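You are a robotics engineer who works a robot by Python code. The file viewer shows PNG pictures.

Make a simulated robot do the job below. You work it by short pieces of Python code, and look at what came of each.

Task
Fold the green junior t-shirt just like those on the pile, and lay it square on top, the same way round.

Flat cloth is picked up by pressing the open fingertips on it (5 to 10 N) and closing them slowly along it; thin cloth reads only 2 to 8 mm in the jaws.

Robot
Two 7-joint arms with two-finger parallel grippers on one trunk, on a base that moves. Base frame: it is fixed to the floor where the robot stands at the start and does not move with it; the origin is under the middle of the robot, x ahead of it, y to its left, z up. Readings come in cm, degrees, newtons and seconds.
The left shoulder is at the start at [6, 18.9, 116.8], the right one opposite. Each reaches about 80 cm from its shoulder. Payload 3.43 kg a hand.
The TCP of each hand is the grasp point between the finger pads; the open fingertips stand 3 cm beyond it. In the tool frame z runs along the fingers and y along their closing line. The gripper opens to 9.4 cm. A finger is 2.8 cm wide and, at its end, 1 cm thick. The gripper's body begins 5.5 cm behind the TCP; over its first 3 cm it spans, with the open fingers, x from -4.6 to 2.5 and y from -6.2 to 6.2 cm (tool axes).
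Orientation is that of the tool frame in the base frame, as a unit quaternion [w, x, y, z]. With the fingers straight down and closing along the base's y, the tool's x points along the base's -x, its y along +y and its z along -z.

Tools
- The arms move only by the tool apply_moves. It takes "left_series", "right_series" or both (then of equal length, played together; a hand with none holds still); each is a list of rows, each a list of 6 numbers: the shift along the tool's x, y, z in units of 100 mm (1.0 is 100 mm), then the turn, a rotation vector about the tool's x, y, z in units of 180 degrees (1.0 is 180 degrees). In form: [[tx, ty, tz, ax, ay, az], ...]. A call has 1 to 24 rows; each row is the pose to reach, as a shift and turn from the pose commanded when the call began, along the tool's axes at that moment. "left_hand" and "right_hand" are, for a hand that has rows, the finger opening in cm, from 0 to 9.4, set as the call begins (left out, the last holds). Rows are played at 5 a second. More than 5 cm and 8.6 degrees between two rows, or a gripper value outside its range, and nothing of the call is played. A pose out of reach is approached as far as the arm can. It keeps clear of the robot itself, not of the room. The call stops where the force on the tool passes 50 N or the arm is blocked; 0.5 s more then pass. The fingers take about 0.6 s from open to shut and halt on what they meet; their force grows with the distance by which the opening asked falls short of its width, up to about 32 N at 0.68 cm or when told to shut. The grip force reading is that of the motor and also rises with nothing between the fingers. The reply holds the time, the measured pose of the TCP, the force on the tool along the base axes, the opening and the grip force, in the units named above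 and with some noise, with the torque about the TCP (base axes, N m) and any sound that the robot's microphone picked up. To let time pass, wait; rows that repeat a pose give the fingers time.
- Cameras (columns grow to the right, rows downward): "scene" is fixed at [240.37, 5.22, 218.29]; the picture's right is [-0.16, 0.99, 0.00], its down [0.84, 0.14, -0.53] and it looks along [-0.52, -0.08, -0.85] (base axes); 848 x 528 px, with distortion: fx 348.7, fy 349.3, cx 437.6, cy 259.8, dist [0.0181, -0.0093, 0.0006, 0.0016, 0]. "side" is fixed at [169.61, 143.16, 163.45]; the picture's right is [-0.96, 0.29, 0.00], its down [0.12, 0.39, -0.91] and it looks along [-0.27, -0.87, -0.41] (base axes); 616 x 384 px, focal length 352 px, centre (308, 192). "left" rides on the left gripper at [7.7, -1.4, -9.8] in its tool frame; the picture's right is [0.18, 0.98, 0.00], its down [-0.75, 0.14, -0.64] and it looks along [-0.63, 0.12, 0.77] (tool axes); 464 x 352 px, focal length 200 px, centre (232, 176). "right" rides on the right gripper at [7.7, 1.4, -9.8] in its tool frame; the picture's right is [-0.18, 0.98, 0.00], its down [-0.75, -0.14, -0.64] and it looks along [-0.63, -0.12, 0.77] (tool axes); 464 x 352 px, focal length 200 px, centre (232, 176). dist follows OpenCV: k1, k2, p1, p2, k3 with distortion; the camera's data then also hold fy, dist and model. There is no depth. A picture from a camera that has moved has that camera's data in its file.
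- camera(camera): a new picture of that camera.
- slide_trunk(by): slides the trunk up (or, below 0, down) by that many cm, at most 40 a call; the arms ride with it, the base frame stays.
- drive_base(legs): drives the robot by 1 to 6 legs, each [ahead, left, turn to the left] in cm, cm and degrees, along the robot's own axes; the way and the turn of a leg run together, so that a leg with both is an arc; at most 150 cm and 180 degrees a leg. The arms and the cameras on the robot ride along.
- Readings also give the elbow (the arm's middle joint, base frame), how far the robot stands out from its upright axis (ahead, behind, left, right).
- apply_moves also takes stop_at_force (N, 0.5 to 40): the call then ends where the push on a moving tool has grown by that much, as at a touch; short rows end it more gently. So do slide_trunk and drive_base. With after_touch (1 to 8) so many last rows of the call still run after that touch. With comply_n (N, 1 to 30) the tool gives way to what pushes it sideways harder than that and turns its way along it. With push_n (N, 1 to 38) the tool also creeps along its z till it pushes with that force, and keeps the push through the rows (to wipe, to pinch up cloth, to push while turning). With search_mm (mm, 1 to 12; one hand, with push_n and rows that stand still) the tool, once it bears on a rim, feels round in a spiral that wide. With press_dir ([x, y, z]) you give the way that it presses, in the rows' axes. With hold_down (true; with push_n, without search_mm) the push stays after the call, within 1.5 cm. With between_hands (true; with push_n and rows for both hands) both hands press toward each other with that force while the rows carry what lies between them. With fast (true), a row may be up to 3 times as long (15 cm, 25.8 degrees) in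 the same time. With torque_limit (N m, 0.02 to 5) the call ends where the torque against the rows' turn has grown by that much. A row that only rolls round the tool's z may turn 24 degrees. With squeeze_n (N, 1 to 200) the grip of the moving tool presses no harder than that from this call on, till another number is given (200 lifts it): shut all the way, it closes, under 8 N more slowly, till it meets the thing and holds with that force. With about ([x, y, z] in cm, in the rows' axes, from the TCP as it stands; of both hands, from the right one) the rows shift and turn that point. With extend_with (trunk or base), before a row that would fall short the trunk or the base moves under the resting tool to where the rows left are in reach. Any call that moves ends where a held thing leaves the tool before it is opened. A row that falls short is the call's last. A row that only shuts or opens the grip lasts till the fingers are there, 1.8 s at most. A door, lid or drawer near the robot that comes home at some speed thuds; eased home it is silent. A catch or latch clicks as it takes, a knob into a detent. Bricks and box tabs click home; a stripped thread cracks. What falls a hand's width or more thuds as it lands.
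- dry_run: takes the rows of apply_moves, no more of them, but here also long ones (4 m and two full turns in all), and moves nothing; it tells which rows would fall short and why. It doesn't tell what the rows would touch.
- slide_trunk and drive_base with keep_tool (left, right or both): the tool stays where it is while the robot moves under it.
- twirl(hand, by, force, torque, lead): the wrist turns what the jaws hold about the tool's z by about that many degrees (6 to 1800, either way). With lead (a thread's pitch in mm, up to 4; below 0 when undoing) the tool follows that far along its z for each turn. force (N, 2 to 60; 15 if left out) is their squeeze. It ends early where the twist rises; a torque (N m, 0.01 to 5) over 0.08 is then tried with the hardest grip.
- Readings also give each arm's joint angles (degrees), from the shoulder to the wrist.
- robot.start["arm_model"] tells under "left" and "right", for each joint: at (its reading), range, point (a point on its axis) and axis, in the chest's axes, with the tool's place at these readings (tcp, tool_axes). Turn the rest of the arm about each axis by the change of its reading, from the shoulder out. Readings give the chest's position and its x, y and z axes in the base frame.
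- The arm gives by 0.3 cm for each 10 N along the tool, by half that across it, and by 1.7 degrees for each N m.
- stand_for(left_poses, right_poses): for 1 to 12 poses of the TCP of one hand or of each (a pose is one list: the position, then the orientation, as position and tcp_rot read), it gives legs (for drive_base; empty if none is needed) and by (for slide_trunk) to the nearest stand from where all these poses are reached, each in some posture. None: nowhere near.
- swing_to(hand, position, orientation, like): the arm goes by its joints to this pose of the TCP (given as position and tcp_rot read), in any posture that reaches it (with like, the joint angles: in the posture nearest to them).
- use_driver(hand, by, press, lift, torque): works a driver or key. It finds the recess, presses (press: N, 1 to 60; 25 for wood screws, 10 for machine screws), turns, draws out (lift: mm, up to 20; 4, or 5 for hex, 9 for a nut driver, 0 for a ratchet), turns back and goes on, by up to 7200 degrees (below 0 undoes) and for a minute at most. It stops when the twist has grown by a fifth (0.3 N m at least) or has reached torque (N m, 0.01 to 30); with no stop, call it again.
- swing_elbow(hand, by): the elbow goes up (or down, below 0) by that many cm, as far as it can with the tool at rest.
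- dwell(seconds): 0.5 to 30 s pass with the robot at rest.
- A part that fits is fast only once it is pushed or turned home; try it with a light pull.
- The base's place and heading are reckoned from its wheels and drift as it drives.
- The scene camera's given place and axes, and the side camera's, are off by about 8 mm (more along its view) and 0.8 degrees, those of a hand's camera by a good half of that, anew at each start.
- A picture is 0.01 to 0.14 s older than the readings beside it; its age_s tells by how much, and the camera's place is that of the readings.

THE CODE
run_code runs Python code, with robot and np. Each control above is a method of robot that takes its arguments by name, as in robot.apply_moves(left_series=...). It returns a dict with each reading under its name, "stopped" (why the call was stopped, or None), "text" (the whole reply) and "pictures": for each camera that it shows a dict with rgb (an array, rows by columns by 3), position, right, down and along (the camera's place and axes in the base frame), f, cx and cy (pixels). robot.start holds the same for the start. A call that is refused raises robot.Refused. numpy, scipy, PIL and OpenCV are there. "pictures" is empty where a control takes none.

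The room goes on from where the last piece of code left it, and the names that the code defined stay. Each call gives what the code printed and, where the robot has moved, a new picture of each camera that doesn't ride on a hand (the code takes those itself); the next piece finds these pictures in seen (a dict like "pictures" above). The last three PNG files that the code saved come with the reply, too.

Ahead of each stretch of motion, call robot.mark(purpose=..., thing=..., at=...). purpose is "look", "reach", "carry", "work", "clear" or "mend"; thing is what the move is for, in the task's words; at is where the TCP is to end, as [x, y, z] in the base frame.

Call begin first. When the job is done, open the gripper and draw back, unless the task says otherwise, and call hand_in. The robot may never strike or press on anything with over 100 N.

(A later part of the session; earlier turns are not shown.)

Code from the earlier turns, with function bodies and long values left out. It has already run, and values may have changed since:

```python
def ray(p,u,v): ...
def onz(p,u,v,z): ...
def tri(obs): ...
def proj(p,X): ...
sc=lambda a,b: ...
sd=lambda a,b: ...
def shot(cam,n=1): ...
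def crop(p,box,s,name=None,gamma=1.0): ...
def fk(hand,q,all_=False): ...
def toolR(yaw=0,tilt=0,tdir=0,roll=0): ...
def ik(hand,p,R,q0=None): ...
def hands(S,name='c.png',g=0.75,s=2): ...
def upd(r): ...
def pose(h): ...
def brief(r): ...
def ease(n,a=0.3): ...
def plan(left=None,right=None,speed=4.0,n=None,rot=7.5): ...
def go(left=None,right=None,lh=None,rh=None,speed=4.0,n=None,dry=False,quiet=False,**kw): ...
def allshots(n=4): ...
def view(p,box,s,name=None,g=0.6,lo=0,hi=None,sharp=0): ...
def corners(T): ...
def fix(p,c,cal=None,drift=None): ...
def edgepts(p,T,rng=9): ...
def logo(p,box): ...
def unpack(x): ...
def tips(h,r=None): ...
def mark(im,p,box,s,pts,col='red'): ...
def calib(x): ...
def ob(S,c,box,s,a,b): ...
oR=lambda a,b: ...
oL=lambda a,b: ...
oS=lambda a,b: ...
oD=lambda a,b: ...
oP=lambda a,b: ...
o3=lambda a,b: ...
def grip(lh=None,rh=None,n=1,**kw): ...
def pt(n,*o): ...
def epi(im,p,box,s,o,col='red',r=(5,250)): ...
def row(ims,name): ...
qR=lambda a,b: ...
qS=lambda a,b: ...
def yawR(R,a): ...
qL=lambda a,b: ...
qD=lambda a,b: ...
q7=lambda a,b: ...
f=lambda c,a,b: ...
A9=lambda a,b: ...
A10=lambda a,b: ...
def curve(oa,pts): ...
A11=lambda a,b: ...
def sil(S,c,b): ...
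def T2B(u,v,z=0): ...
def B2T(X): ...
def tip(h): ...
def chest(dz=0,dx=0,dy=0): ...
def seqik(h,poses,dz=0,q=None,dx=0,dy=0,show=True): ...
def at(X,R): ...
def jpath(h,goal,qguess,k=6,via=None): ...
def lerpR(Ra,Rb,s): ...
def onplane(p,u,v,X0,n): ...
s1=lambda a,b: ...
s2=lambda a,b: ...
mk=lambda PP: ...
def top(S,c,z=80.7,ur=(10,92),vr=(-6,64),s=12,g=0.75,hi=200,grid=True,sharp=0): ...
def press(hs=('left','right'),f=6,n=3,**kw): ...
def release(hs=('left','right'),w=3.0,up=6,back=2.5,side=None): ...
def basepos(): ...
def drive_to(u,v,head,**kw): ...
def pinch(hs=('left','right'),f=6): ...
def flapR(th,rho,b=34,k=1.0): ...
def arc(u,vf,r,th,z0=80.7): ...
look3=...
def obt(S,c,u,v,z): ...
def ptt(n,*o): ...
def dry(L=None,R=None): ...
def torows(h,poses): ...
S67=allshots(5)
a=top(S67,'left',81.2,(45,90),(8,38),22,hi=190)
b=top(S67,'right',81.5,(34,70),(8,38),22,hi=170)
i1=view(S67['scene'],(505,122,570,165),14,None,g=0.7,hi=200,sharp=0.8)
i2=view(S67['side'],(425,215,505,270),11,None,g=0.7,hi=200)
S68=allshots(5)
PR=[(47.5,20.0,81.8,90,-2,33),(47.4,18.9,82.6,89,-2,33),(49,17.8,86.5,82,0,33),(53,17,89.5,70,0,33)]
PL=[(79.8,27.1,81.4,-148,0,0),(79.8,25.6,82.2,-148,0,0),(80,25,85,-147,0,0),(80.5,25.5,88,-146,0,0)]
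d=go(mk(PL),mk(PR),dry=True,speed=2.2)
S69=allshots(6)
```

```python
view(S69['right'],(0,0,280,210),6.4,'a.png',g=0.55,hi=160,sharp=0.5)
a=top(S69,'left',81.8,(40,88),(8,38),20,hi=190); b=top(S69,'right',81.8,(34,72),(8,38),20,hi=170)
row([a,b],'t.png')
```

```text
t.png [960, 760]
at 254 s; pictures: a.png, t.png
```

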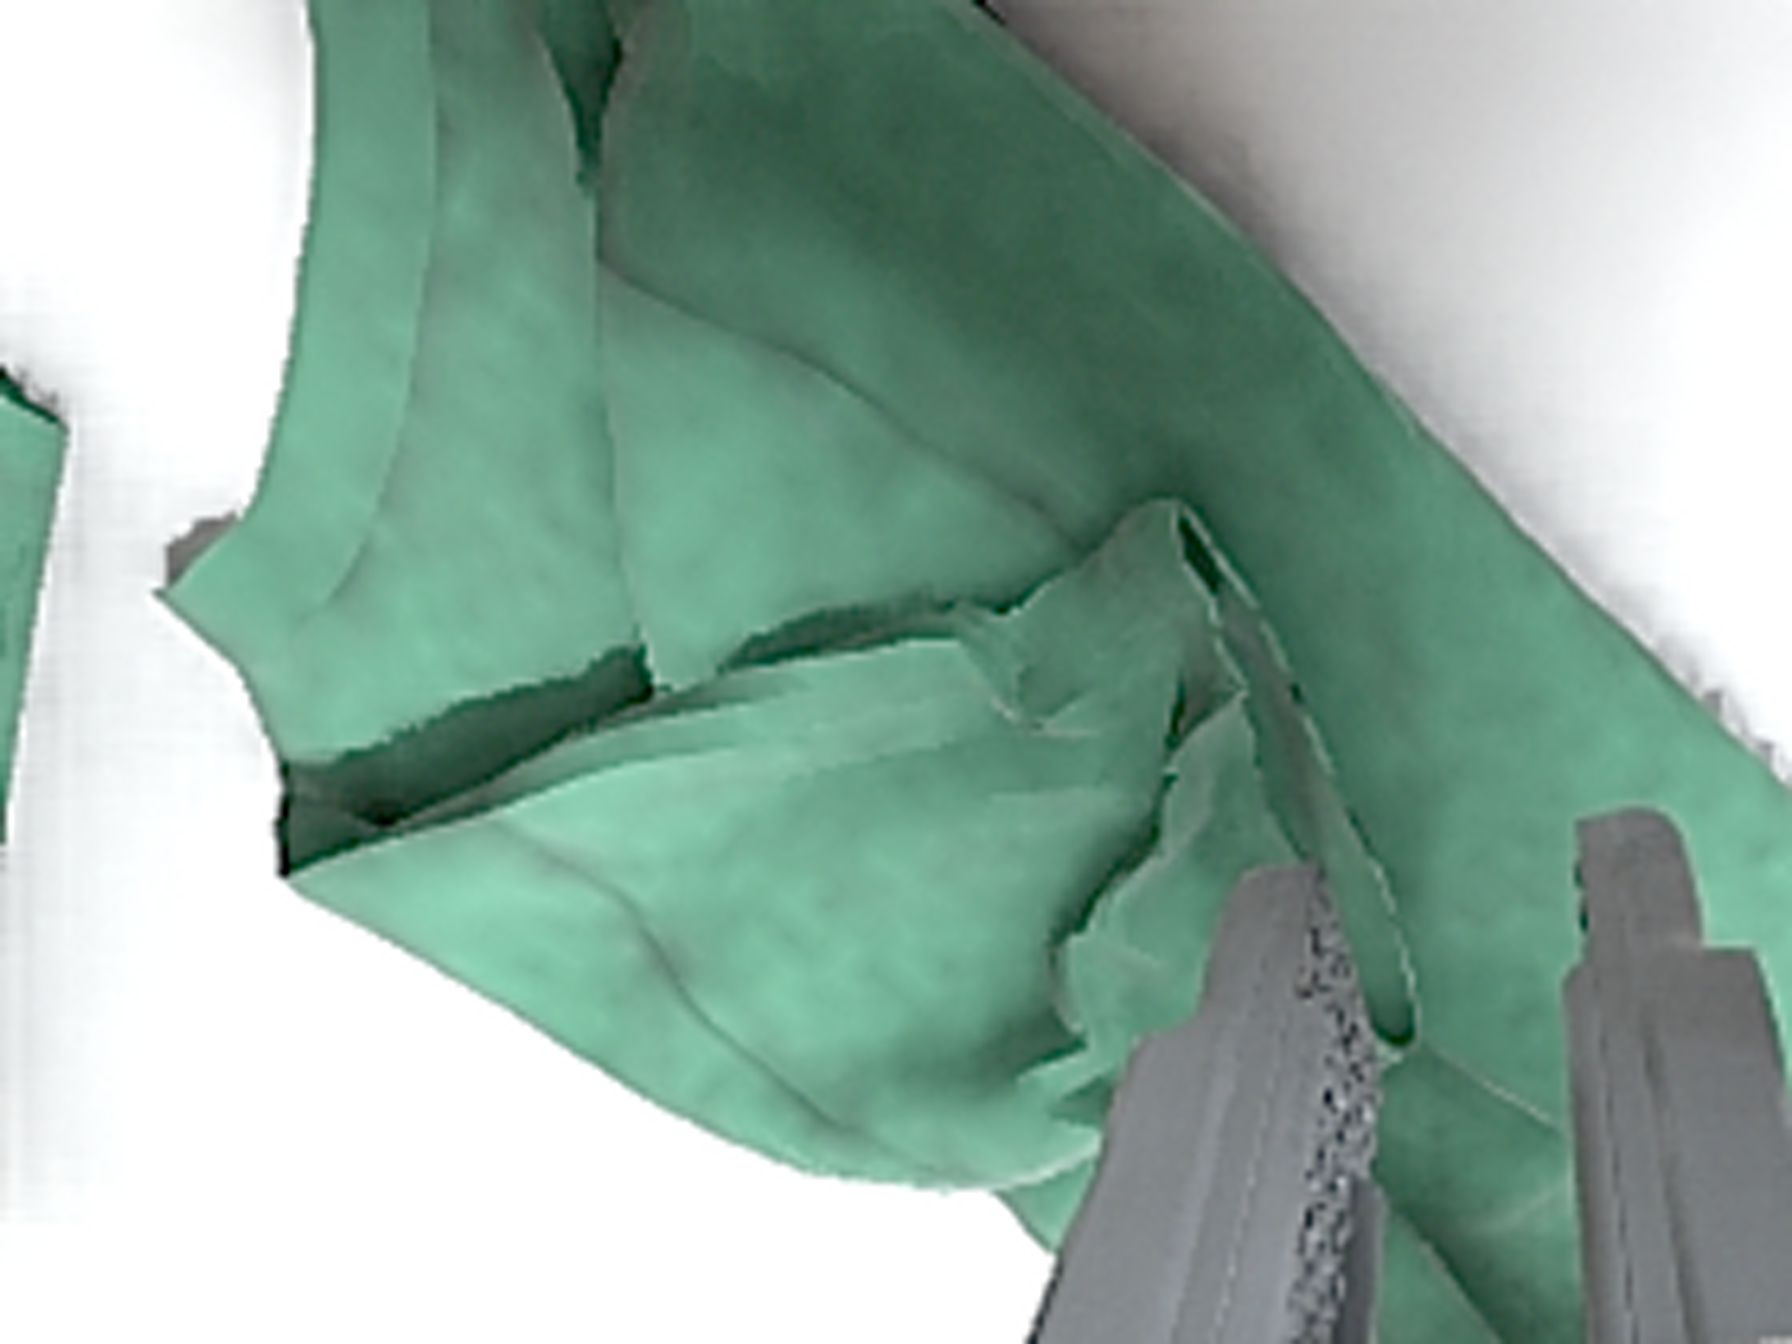

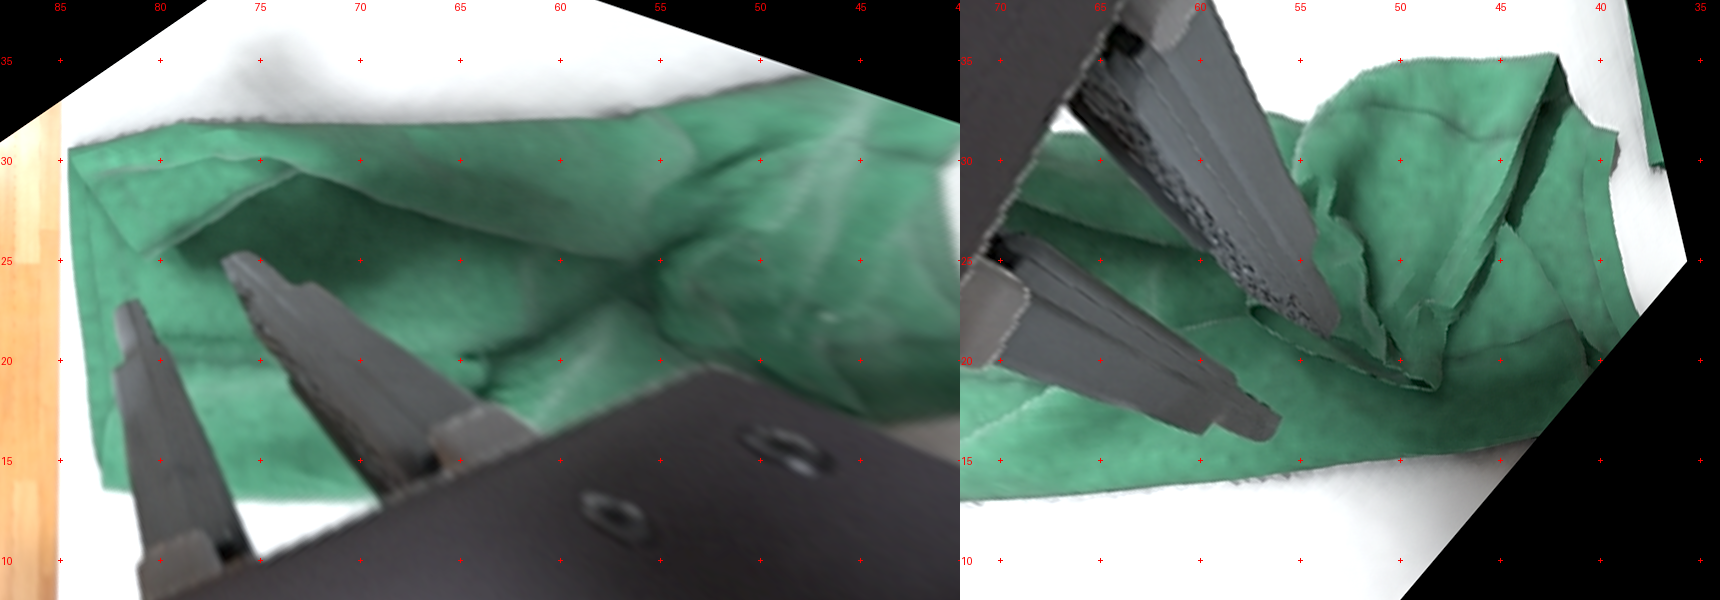

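```python
PL=[(81.6,27.4,87.5,-147,0,0),(82.6,28.6,86,-148,0,0),(82.8,28.7,84.0,-148,0,0)]
PR=[(66,14.5,90,42,0,33),(77,14,88,22,0,33),(81.2,14.1,84.0,16,0,33)]
d=go(mk(PL),mk(PR),dry=True,speed=3.6)
FL=[(82.8,28.7,80.7,-148,0,0),(85.5,28.4,84,-147,0,0),(82,28.8,92,-149,0,0),(67,30.3,98,-160,0,0),(53,31.6,92,-174,0,0),(47,32.2,83,-178,0,0),(43,32.6,83,-178,8,-20)]
FR=[(81.2,14.1,80.7,16,0,0),(83.9,13.8,84,16,6,68),(80.4,14.2,92,16,6,68),(65.4,15.7,98,16,6,60),(51.4,17,92,16,5,45),(45.4,17.6,83,16,0,0),(41.4,18,83,16,0,0)]
dry(mk(PL+FL),mk(PR+FR))
seqik('left',mk(PL+FL));seqik('right',mk(PR+FR));
```

```text
10 rows: every row is in reach
every row is in reach
left [60.3 67.1 90.5] err 0.0 [  -0.   58.    7.   87.    0.   28. -168.]
left [61.3 68.3 89. ] err 0.0 [   1.   62.    6.   82.    0.   29. -170.]
left [61.4 68.5 87. ] err 0.0 [   1.   65.    6.   80.    0.   28. -171.]
left [61.4 68.5 83.7] err 0.0 [   1.   71.    6.   76.    0.   27. -171.]
left [60.6 71.1 87. ] err 0.1 [   4.   73.   -9.   88.   -1.   28. -172.]
left [61.6 67.7 95. ] err 0.0 [  -0.   62.  -11.   95.    0.   34. -171.]
left [ 65.8  53.2 101. ] err 0.0 [ -19.   57.  -14.   95.    0.   42. -163.]
left [69.5 39.7 95. ] err 0.0 [ -34.   72.  -15.   76.   -0.   46. -162.]
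left [71.1 33.9 86. ] err 0.0 [ -39.   92.  -15.   52.   -0.   51. -160.]
left [71.8 30.1 86. ] err 0.0 [ -43.   90.  -14.   57.   -0.   39. -157.]
right [50.4 49.4 93. ] err 0.0 [-40.  25.  51.  77.  -0.  27.  20.]
right [48.  60.2 91. ] err 0.0 [-49.  46.  38.  57.  -0.  39.  49.]
right [47.3 64.3 87. ] err 0.0 [-51.  62.  30.  44.  -0.  44.  57.]
right [47.3 64.3 83.7] err 0.0 [-51.  68.  28.  41.  -0.  43.  57.]
right [46.4 66.7 87. ] err 0.0 [-53.  62.  31.  44.  -1.  38.  60.]
right [47.4 63.3 95. ] err 0.0 [-51.  42.  36.  59.  -1.  37.  57.]
right [ 51.5  48.8 101. ] err 0.0 [-38.  12.  46.  89.  -0.  27.  44.]
right [55.2 35.3 95. ] err 0.0 [-19.   8.  57. 100.   2.  10.  23.]
right [57.1 29.7 86. ] err 0.0 [-8. 25. 61. 89. -1.  5. 14.]
right [58.1 25.8 86. ] err 0.0 [ 0. 24. 62. 90. -1.  3.  6.]
at 254 s; pictures: scene, side
```

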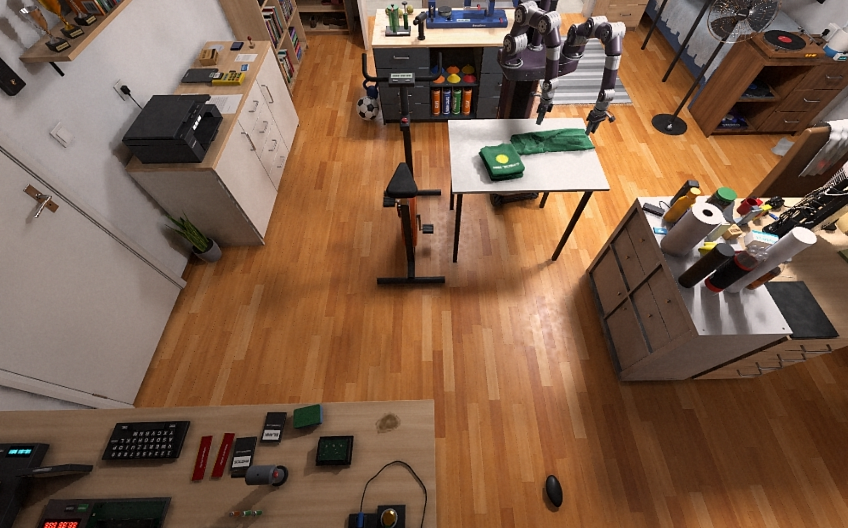

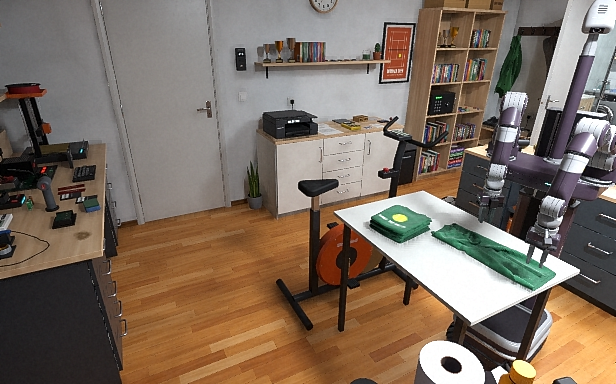

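```python
print(PL); print(PR); print(FL); print(FR)
S70=allshots(4)
look3(S70,(10,95),(0,62))
```

```text
[(81.6, 27.4, 87.5, -147, 0, 0), (82.6, 28.6, 86, -148, 0, 0), (82.8, 28.7, 84.0, -148, 0, 0)]
[(66, 14.5, 90, 42, 0, 33), (77, 14, 88, 22, 0, 33), (81.2, 14.1, 84.0, 16, 0, 33)]
[(82.8, 28.7, 80.7, -148, 0, 0), (85.5, 28.4, 84, -147, 0, 0), (82, 28.8, 92, -149, 0, 0), (67, 30.3, 98, -160, 0, 0), (53, 31.6, 92, -174, 0, 0), (47, 32.2, 83, -178, 0, 0), (43, 32.6, 83, -178, 8, -20)]
[(81.2, 14.1, 80.7, 16, 0, 0), (83.9, 13.8, 84, 16, 6, 68), (80.4, 14.2, 92, 16, 6, 68), (65.4, 15.7, 98, 16, 6, 60), (51.4, 17, 92, 16, 5, 45), (45.4, 17.6, 83, 16, 0, 0), (41.4, 18, 83, 16, 0, 0)]
b.png [1045, 780]
t2.png [1105, 1105]
at 254 s; pictures: h.png, b.png
```

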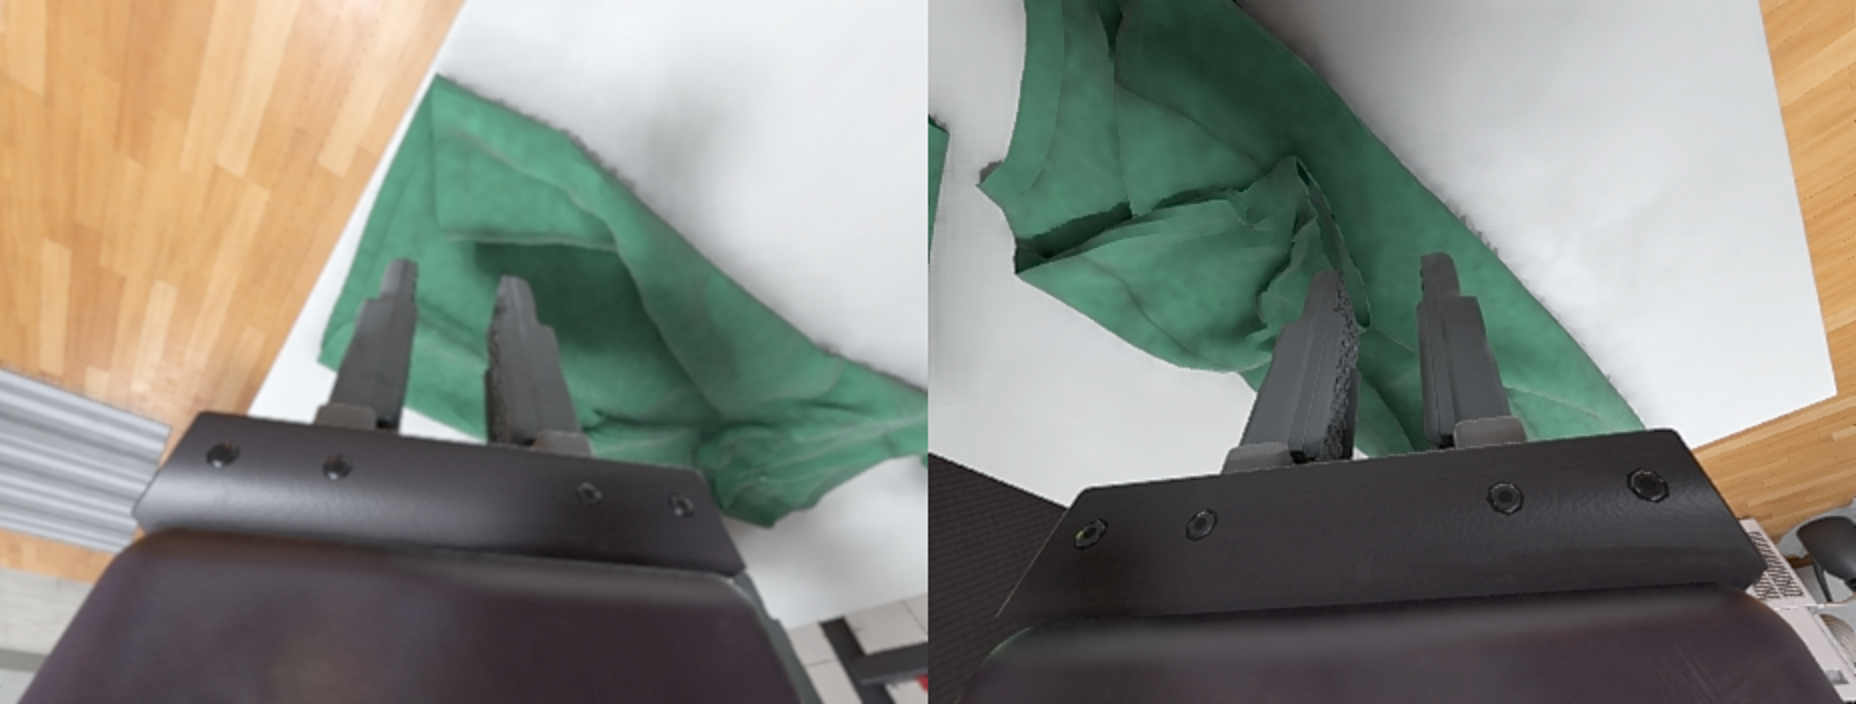

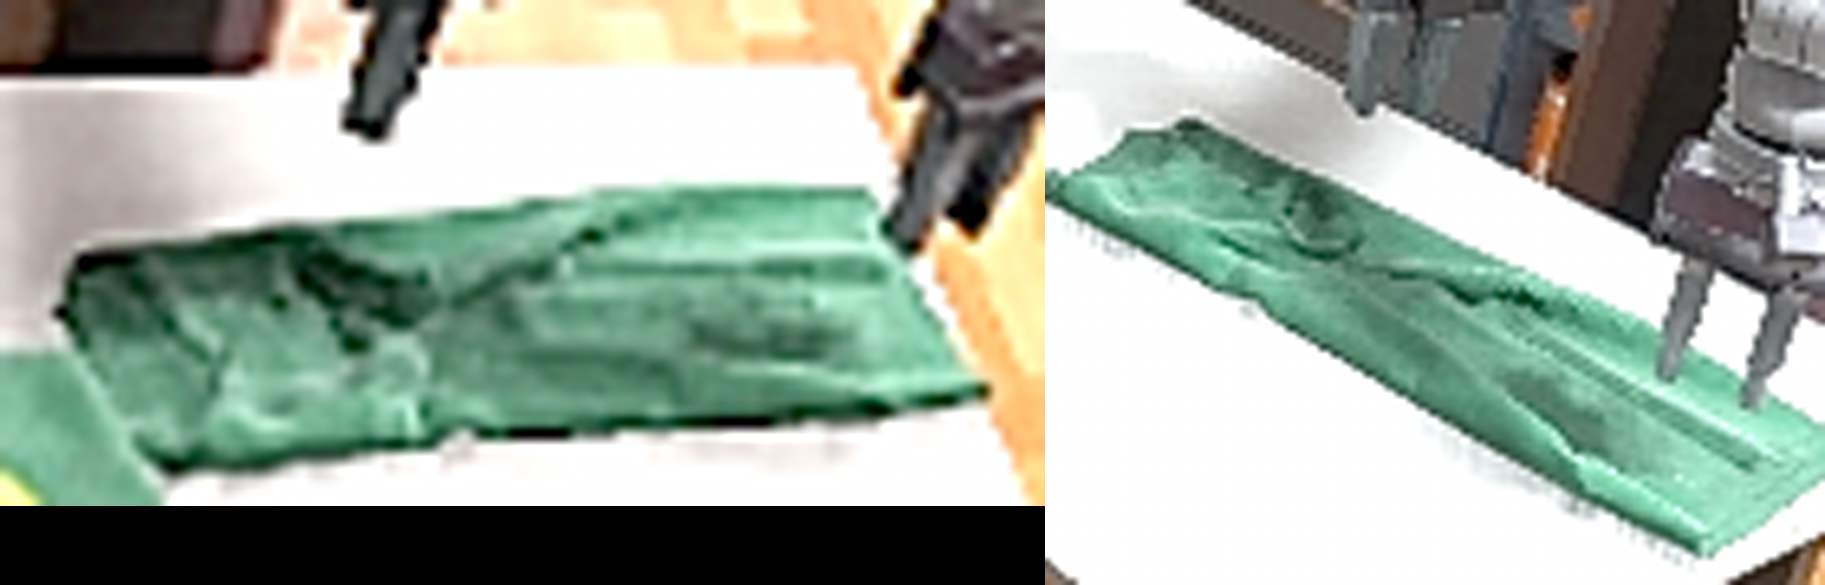

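View t2.png

```text
The path t2.png is not an absolute path, it should start with `/`. Maybe you meant /t2.png?
```

```python
import os
print(os.getcwd())
a=top(S70,'left',80.7,(60,92),(4,38),26); b=top(S70,'right',80.7,(30,66),(4,38),26)
row([a,b],'t.png')
a=top(S70,'scene',80.7,(10,92),(0,62),11); b=top(S70,'side',80.7,(10,92),(0,62),11)
row([a,b],'t2.png')
view(S70['scene'],(380,20,700,260),4,'sc.png')
```

```text
/workdir/runs/start0
t.png [832, 936]
t2.png [902, 902]
at 254 s; pictures: t.png, t2.png, sc.png
```

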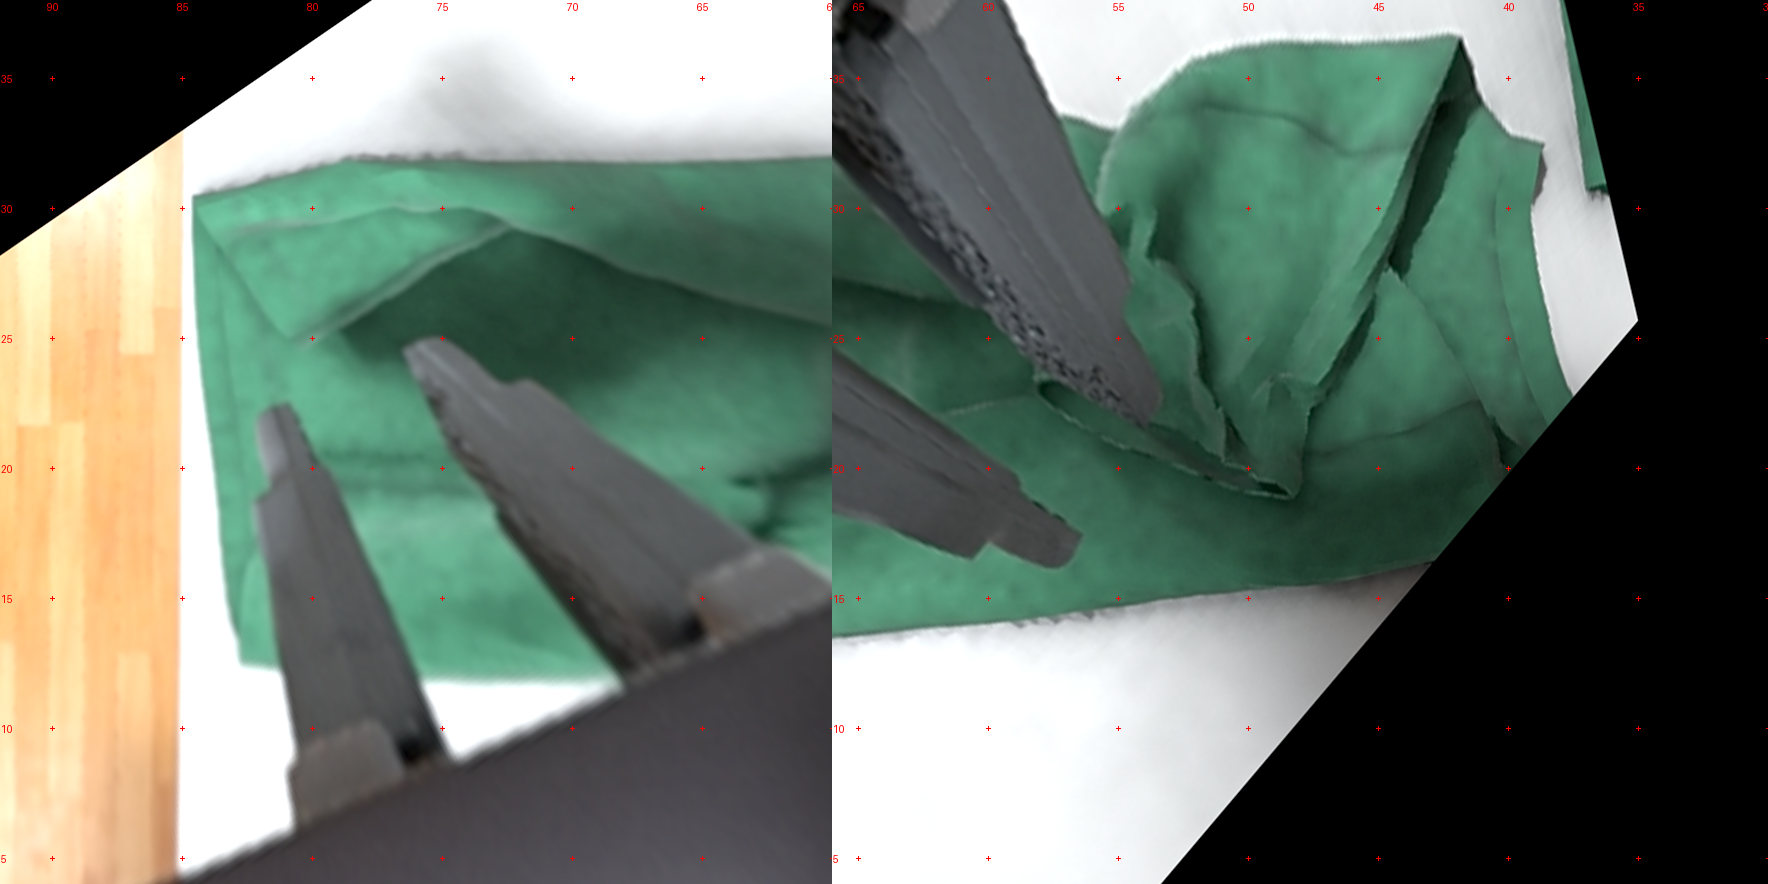

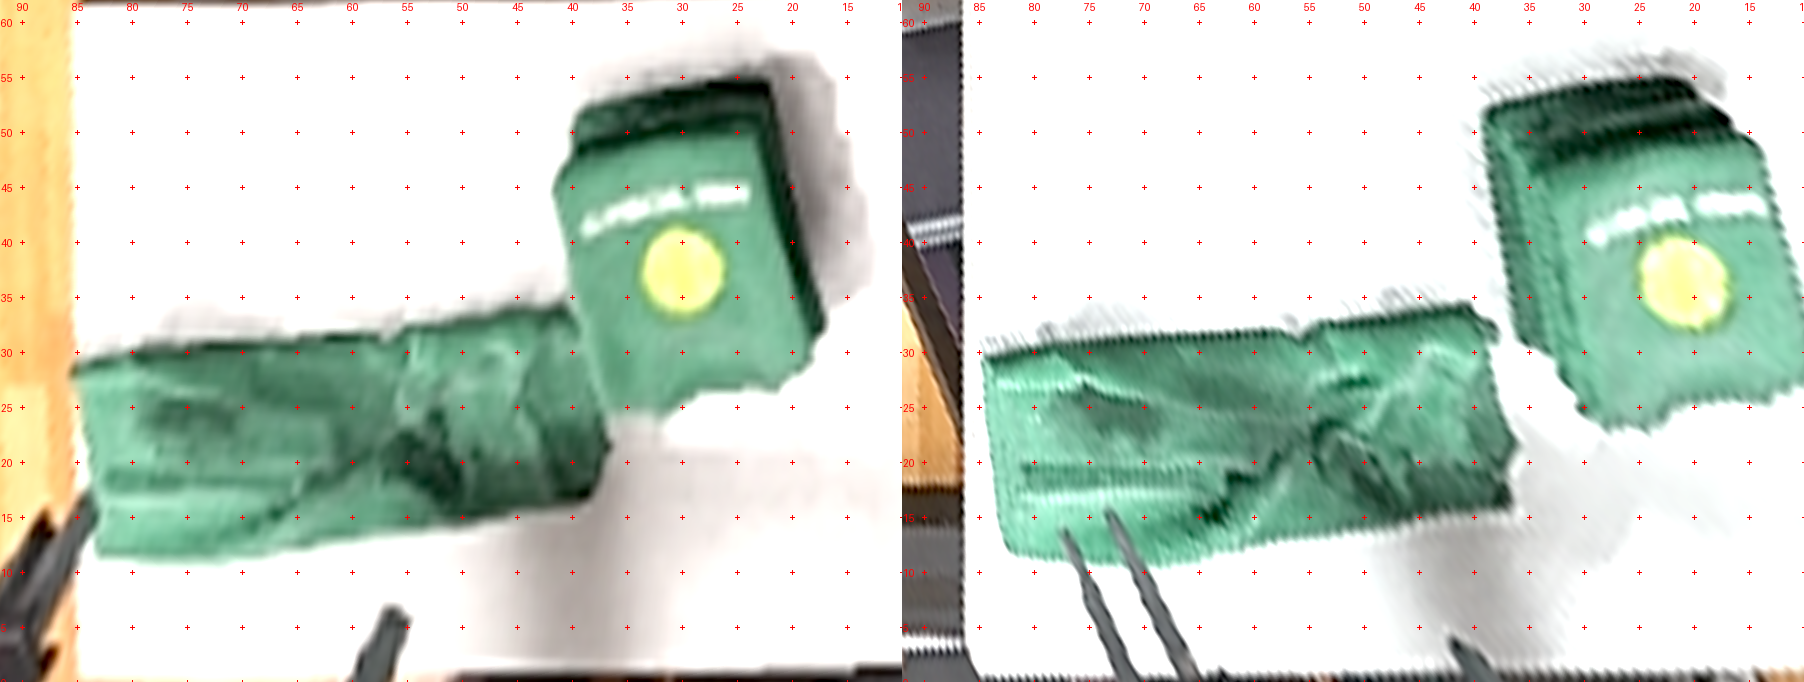

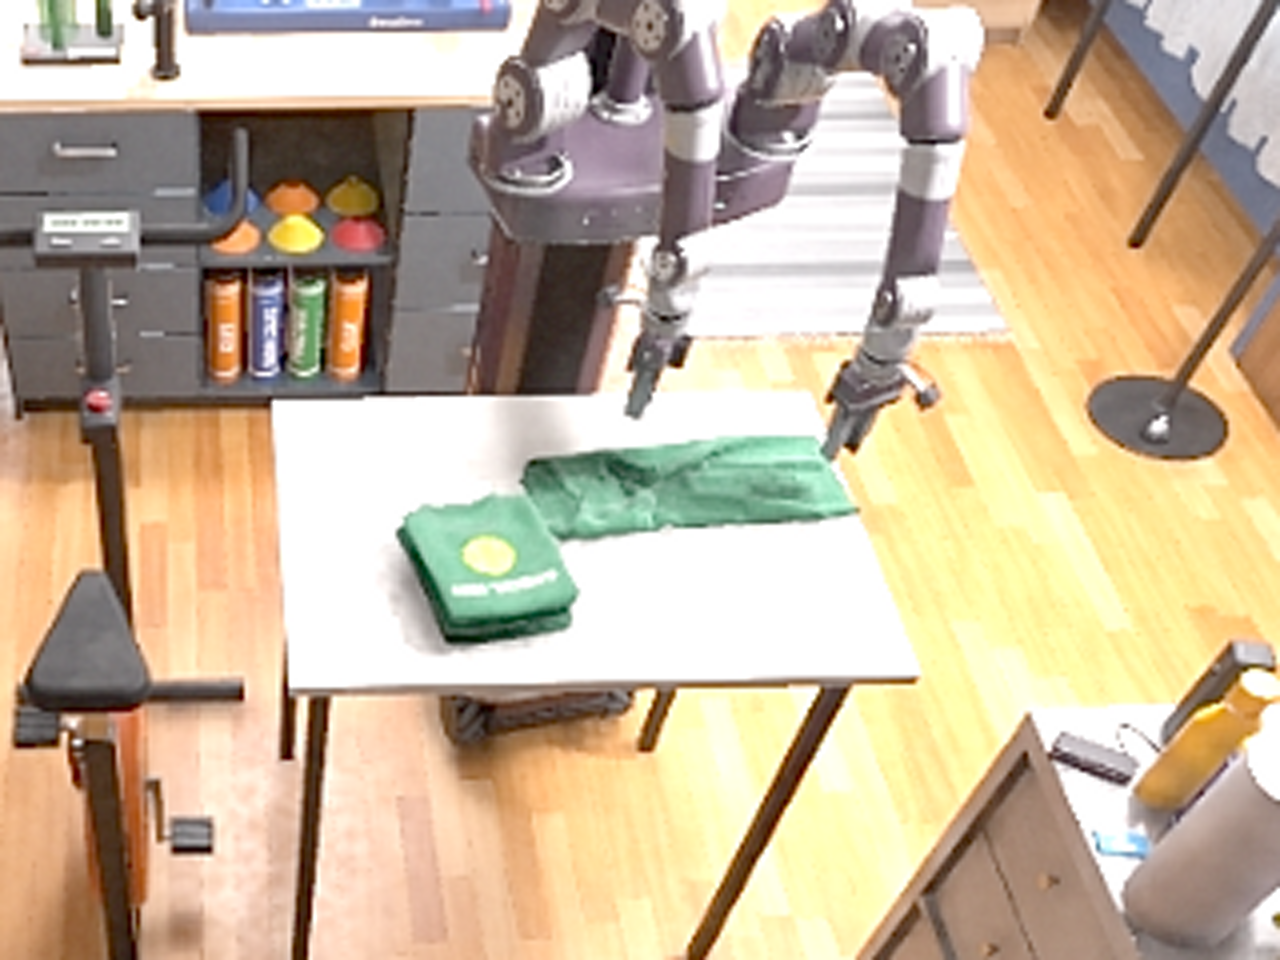

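```python
d=go(mk(PL),mk(PR),dry=True)
if 'every row' in d['text']:
    robot.mark(purpose='reach',thing='hem of the green t-shirt',at=[float(x) for x in T2B(82.8,28.7,83.7)])
    r=go(mk(PL),mk(PR),lh=3.8,rh=3.8)
    S71=allshots(4)
    hands(S71,'h.png',0.65)
    a=top(S71,'left',80.6,(70,92),(16,38),36); b=top(S71,'right',80.6,(70,92),(4,26),36)
    row([a,b],'t.png')
```

```text
10 rows: every row is in reach
t 257.0 stopped: None
  left [61.37, 68.55, 86.97] F [-0.3, -0.2, 0.6] w 3.78 g 0.0 q [0.7, 64.9, 6.7, 79.9, 0.3, 28.5, -170.2]
  right [47.44, 64.41, 86.99] F [-0.1, 0.0, 0.7] w 3.75 g 0.1 q [-51.0, 61.5, 31.0, 43.7, 0.0, 43.8, 57.0]
  chest [19.83, 31.19, 121.23] ["left joints allow a turn about the tool's z of: [0.0, -340.0]", "right joints allow a turn about the tool's z of: [110.0, -220.0]"]
t.png [792, 792]
at 257 s; pictures: scene, side, h.png, t.png
```

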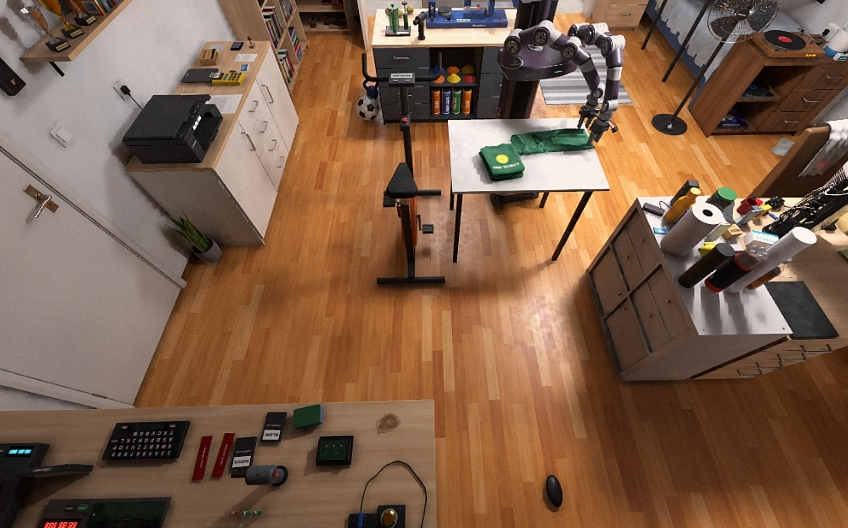

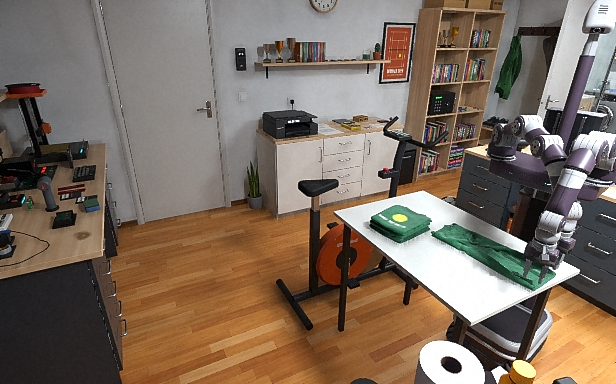

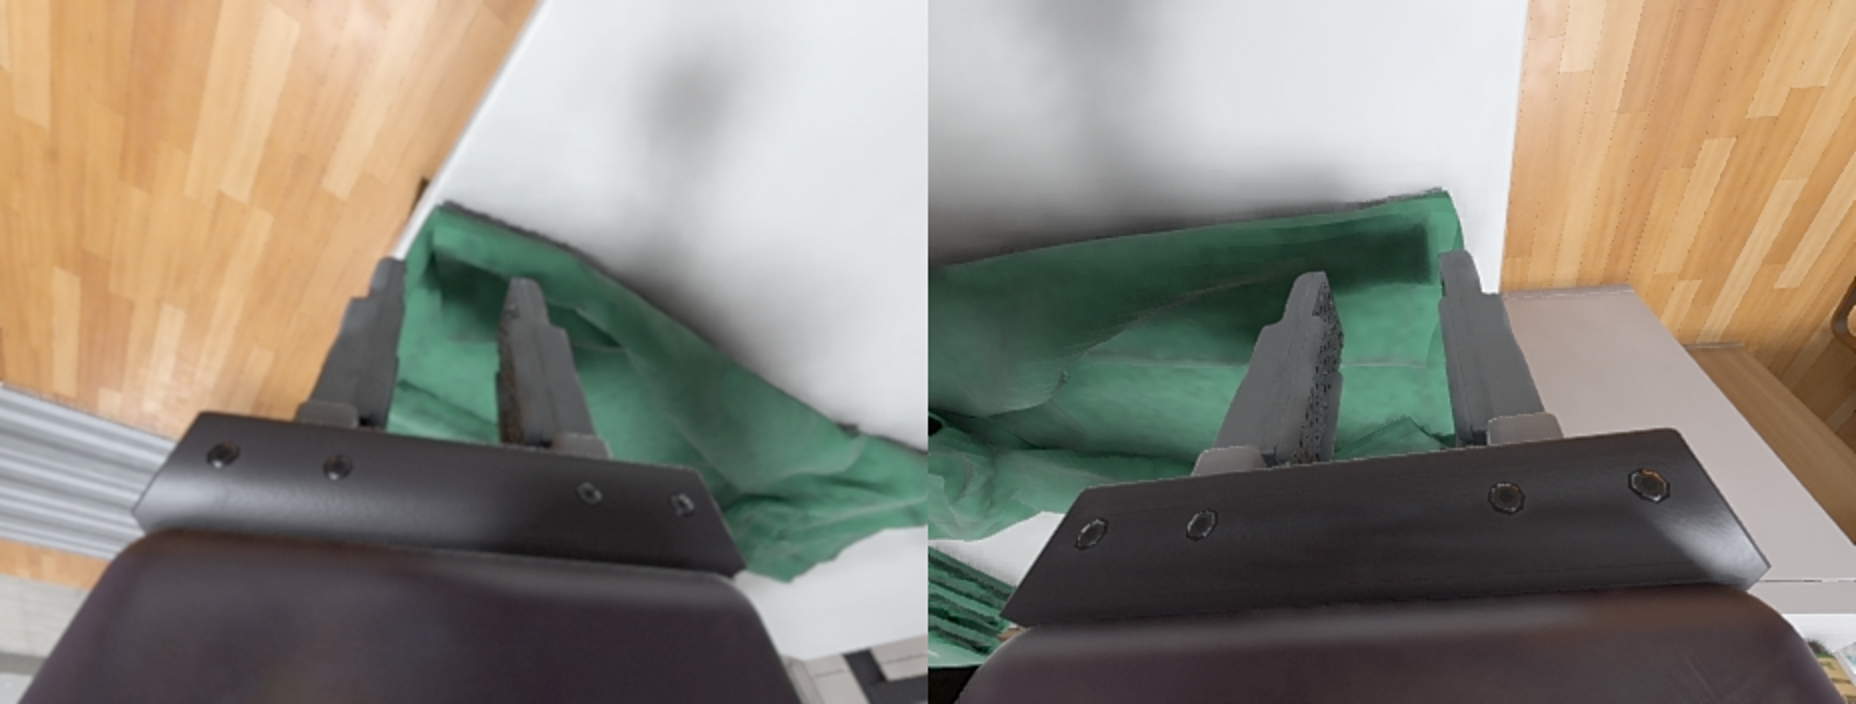

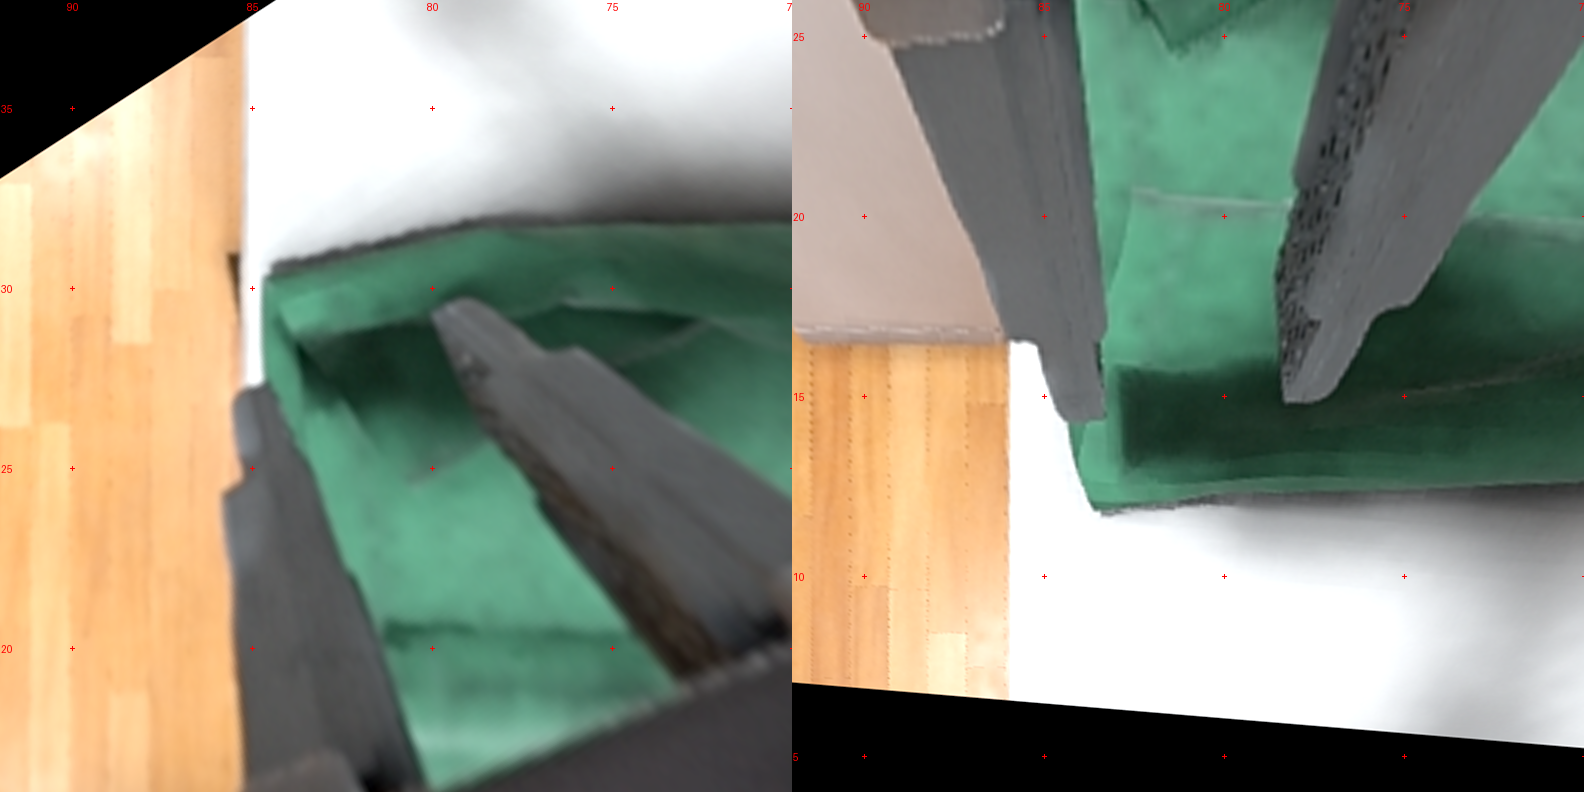

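```python
L=mk([(83.0,28.6,81.1,-148,0,0)]); R=mk([(82.6,14.0,82.6,16,0,0),(82.7,14.0,81.1,16,0,0)])
d=go(L,R,dry=True,speed=2)
if 'every row' in d['text']:
    robot.mark(purpose='reach',thing='hem of the green t-shirt',at=[float(x) for x in T2B(83.0,28.6,83.7)])
    r=go(L,R,speed=2,stop_at_force=8)
    r=pinch()
    S72=allshots(4); look3(S72,(25,92),(2,44))
```

```text
2 rows: every row is in reach
t 258.9 stopped: None
  left [61.32, 68.57, 84.09] F [-0.4, 0.0, 0.8] w 3.78 g 0.0 q [0.6, 69.2, 7.2, 76.7, -0.7, 26.8, -169.8]
  right [47.02, 65.73, 84.12] F [-0.2, 0.0, 0.7] w 3.75 g 0.0 q [-52.0, 69.9, 27.1, 37.9, -0.3, 44.6, 58.1]
  chest [19.83, 31.19, 121.24] ["left joints allow a turn about the tool's z of: [0.0, -340.0]", "right joints allow a turn about the tool's z of: [110.0, -230.0]"]
t 260.5 stopped: None
  left [61.31, 68.6, 83.76] F [-0.9, 0.3, 5.8] w 3.78 g 0.2 q [0.7, 69.9, 7.2, 76.0, -0.3, 26.8, -170.2]
  right [46.97, 65.77, 83.76] F [0.0, -0.8, 6.9] w 3.78 g 0.7 q [-52.1, 71.2, 26.4, 37.0, -0.5, 44.9, 58.3]
  chest [19.73, 31.08, 121.27] ["left joints allow a turn about the tool's z of: [0.0, -340.0]", "right joints allow a turn about the tool's z of: [110.0, -230.0]"]
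  tips [('left', array([82.9, 28.6]), np.float64(80.76)), ('right', array([82.7, 14. ]), np.float64(80.76))]
t 262.1 stopped: None
  left [61.34, 68.61, 83.78] F [0.0, -1.5, 6.0] w 0.27 g 31.8 q [0.8, 69.9, 7.2, 76.0, 0.0, 26.8, -170.7]
  right [46.96, 65.78, 83.87] F [0.6, -1.0, 5.3] w 0.36 g 32.7 q [-52.1, 71.2, 26.3, 37.0, -0.5, 45.2, 57.8]
  chest [19.75, 31.05, 121.26] ["left joints allow a turn about the tool's z of: [0.0, -340.0]", "right joints allow a turn about the tool's z of: [110.0, -230.0]"]
  tips [('left', array([82.9, 28.7]), np.float64(80.78)), ('right', array([82.7, 14. ]), np.float64(80.87))]
b.png [1045, 780]
t2.png [871, 871]
at 262 s; pictures: scene, side, h.png, b.png, t2.png
```

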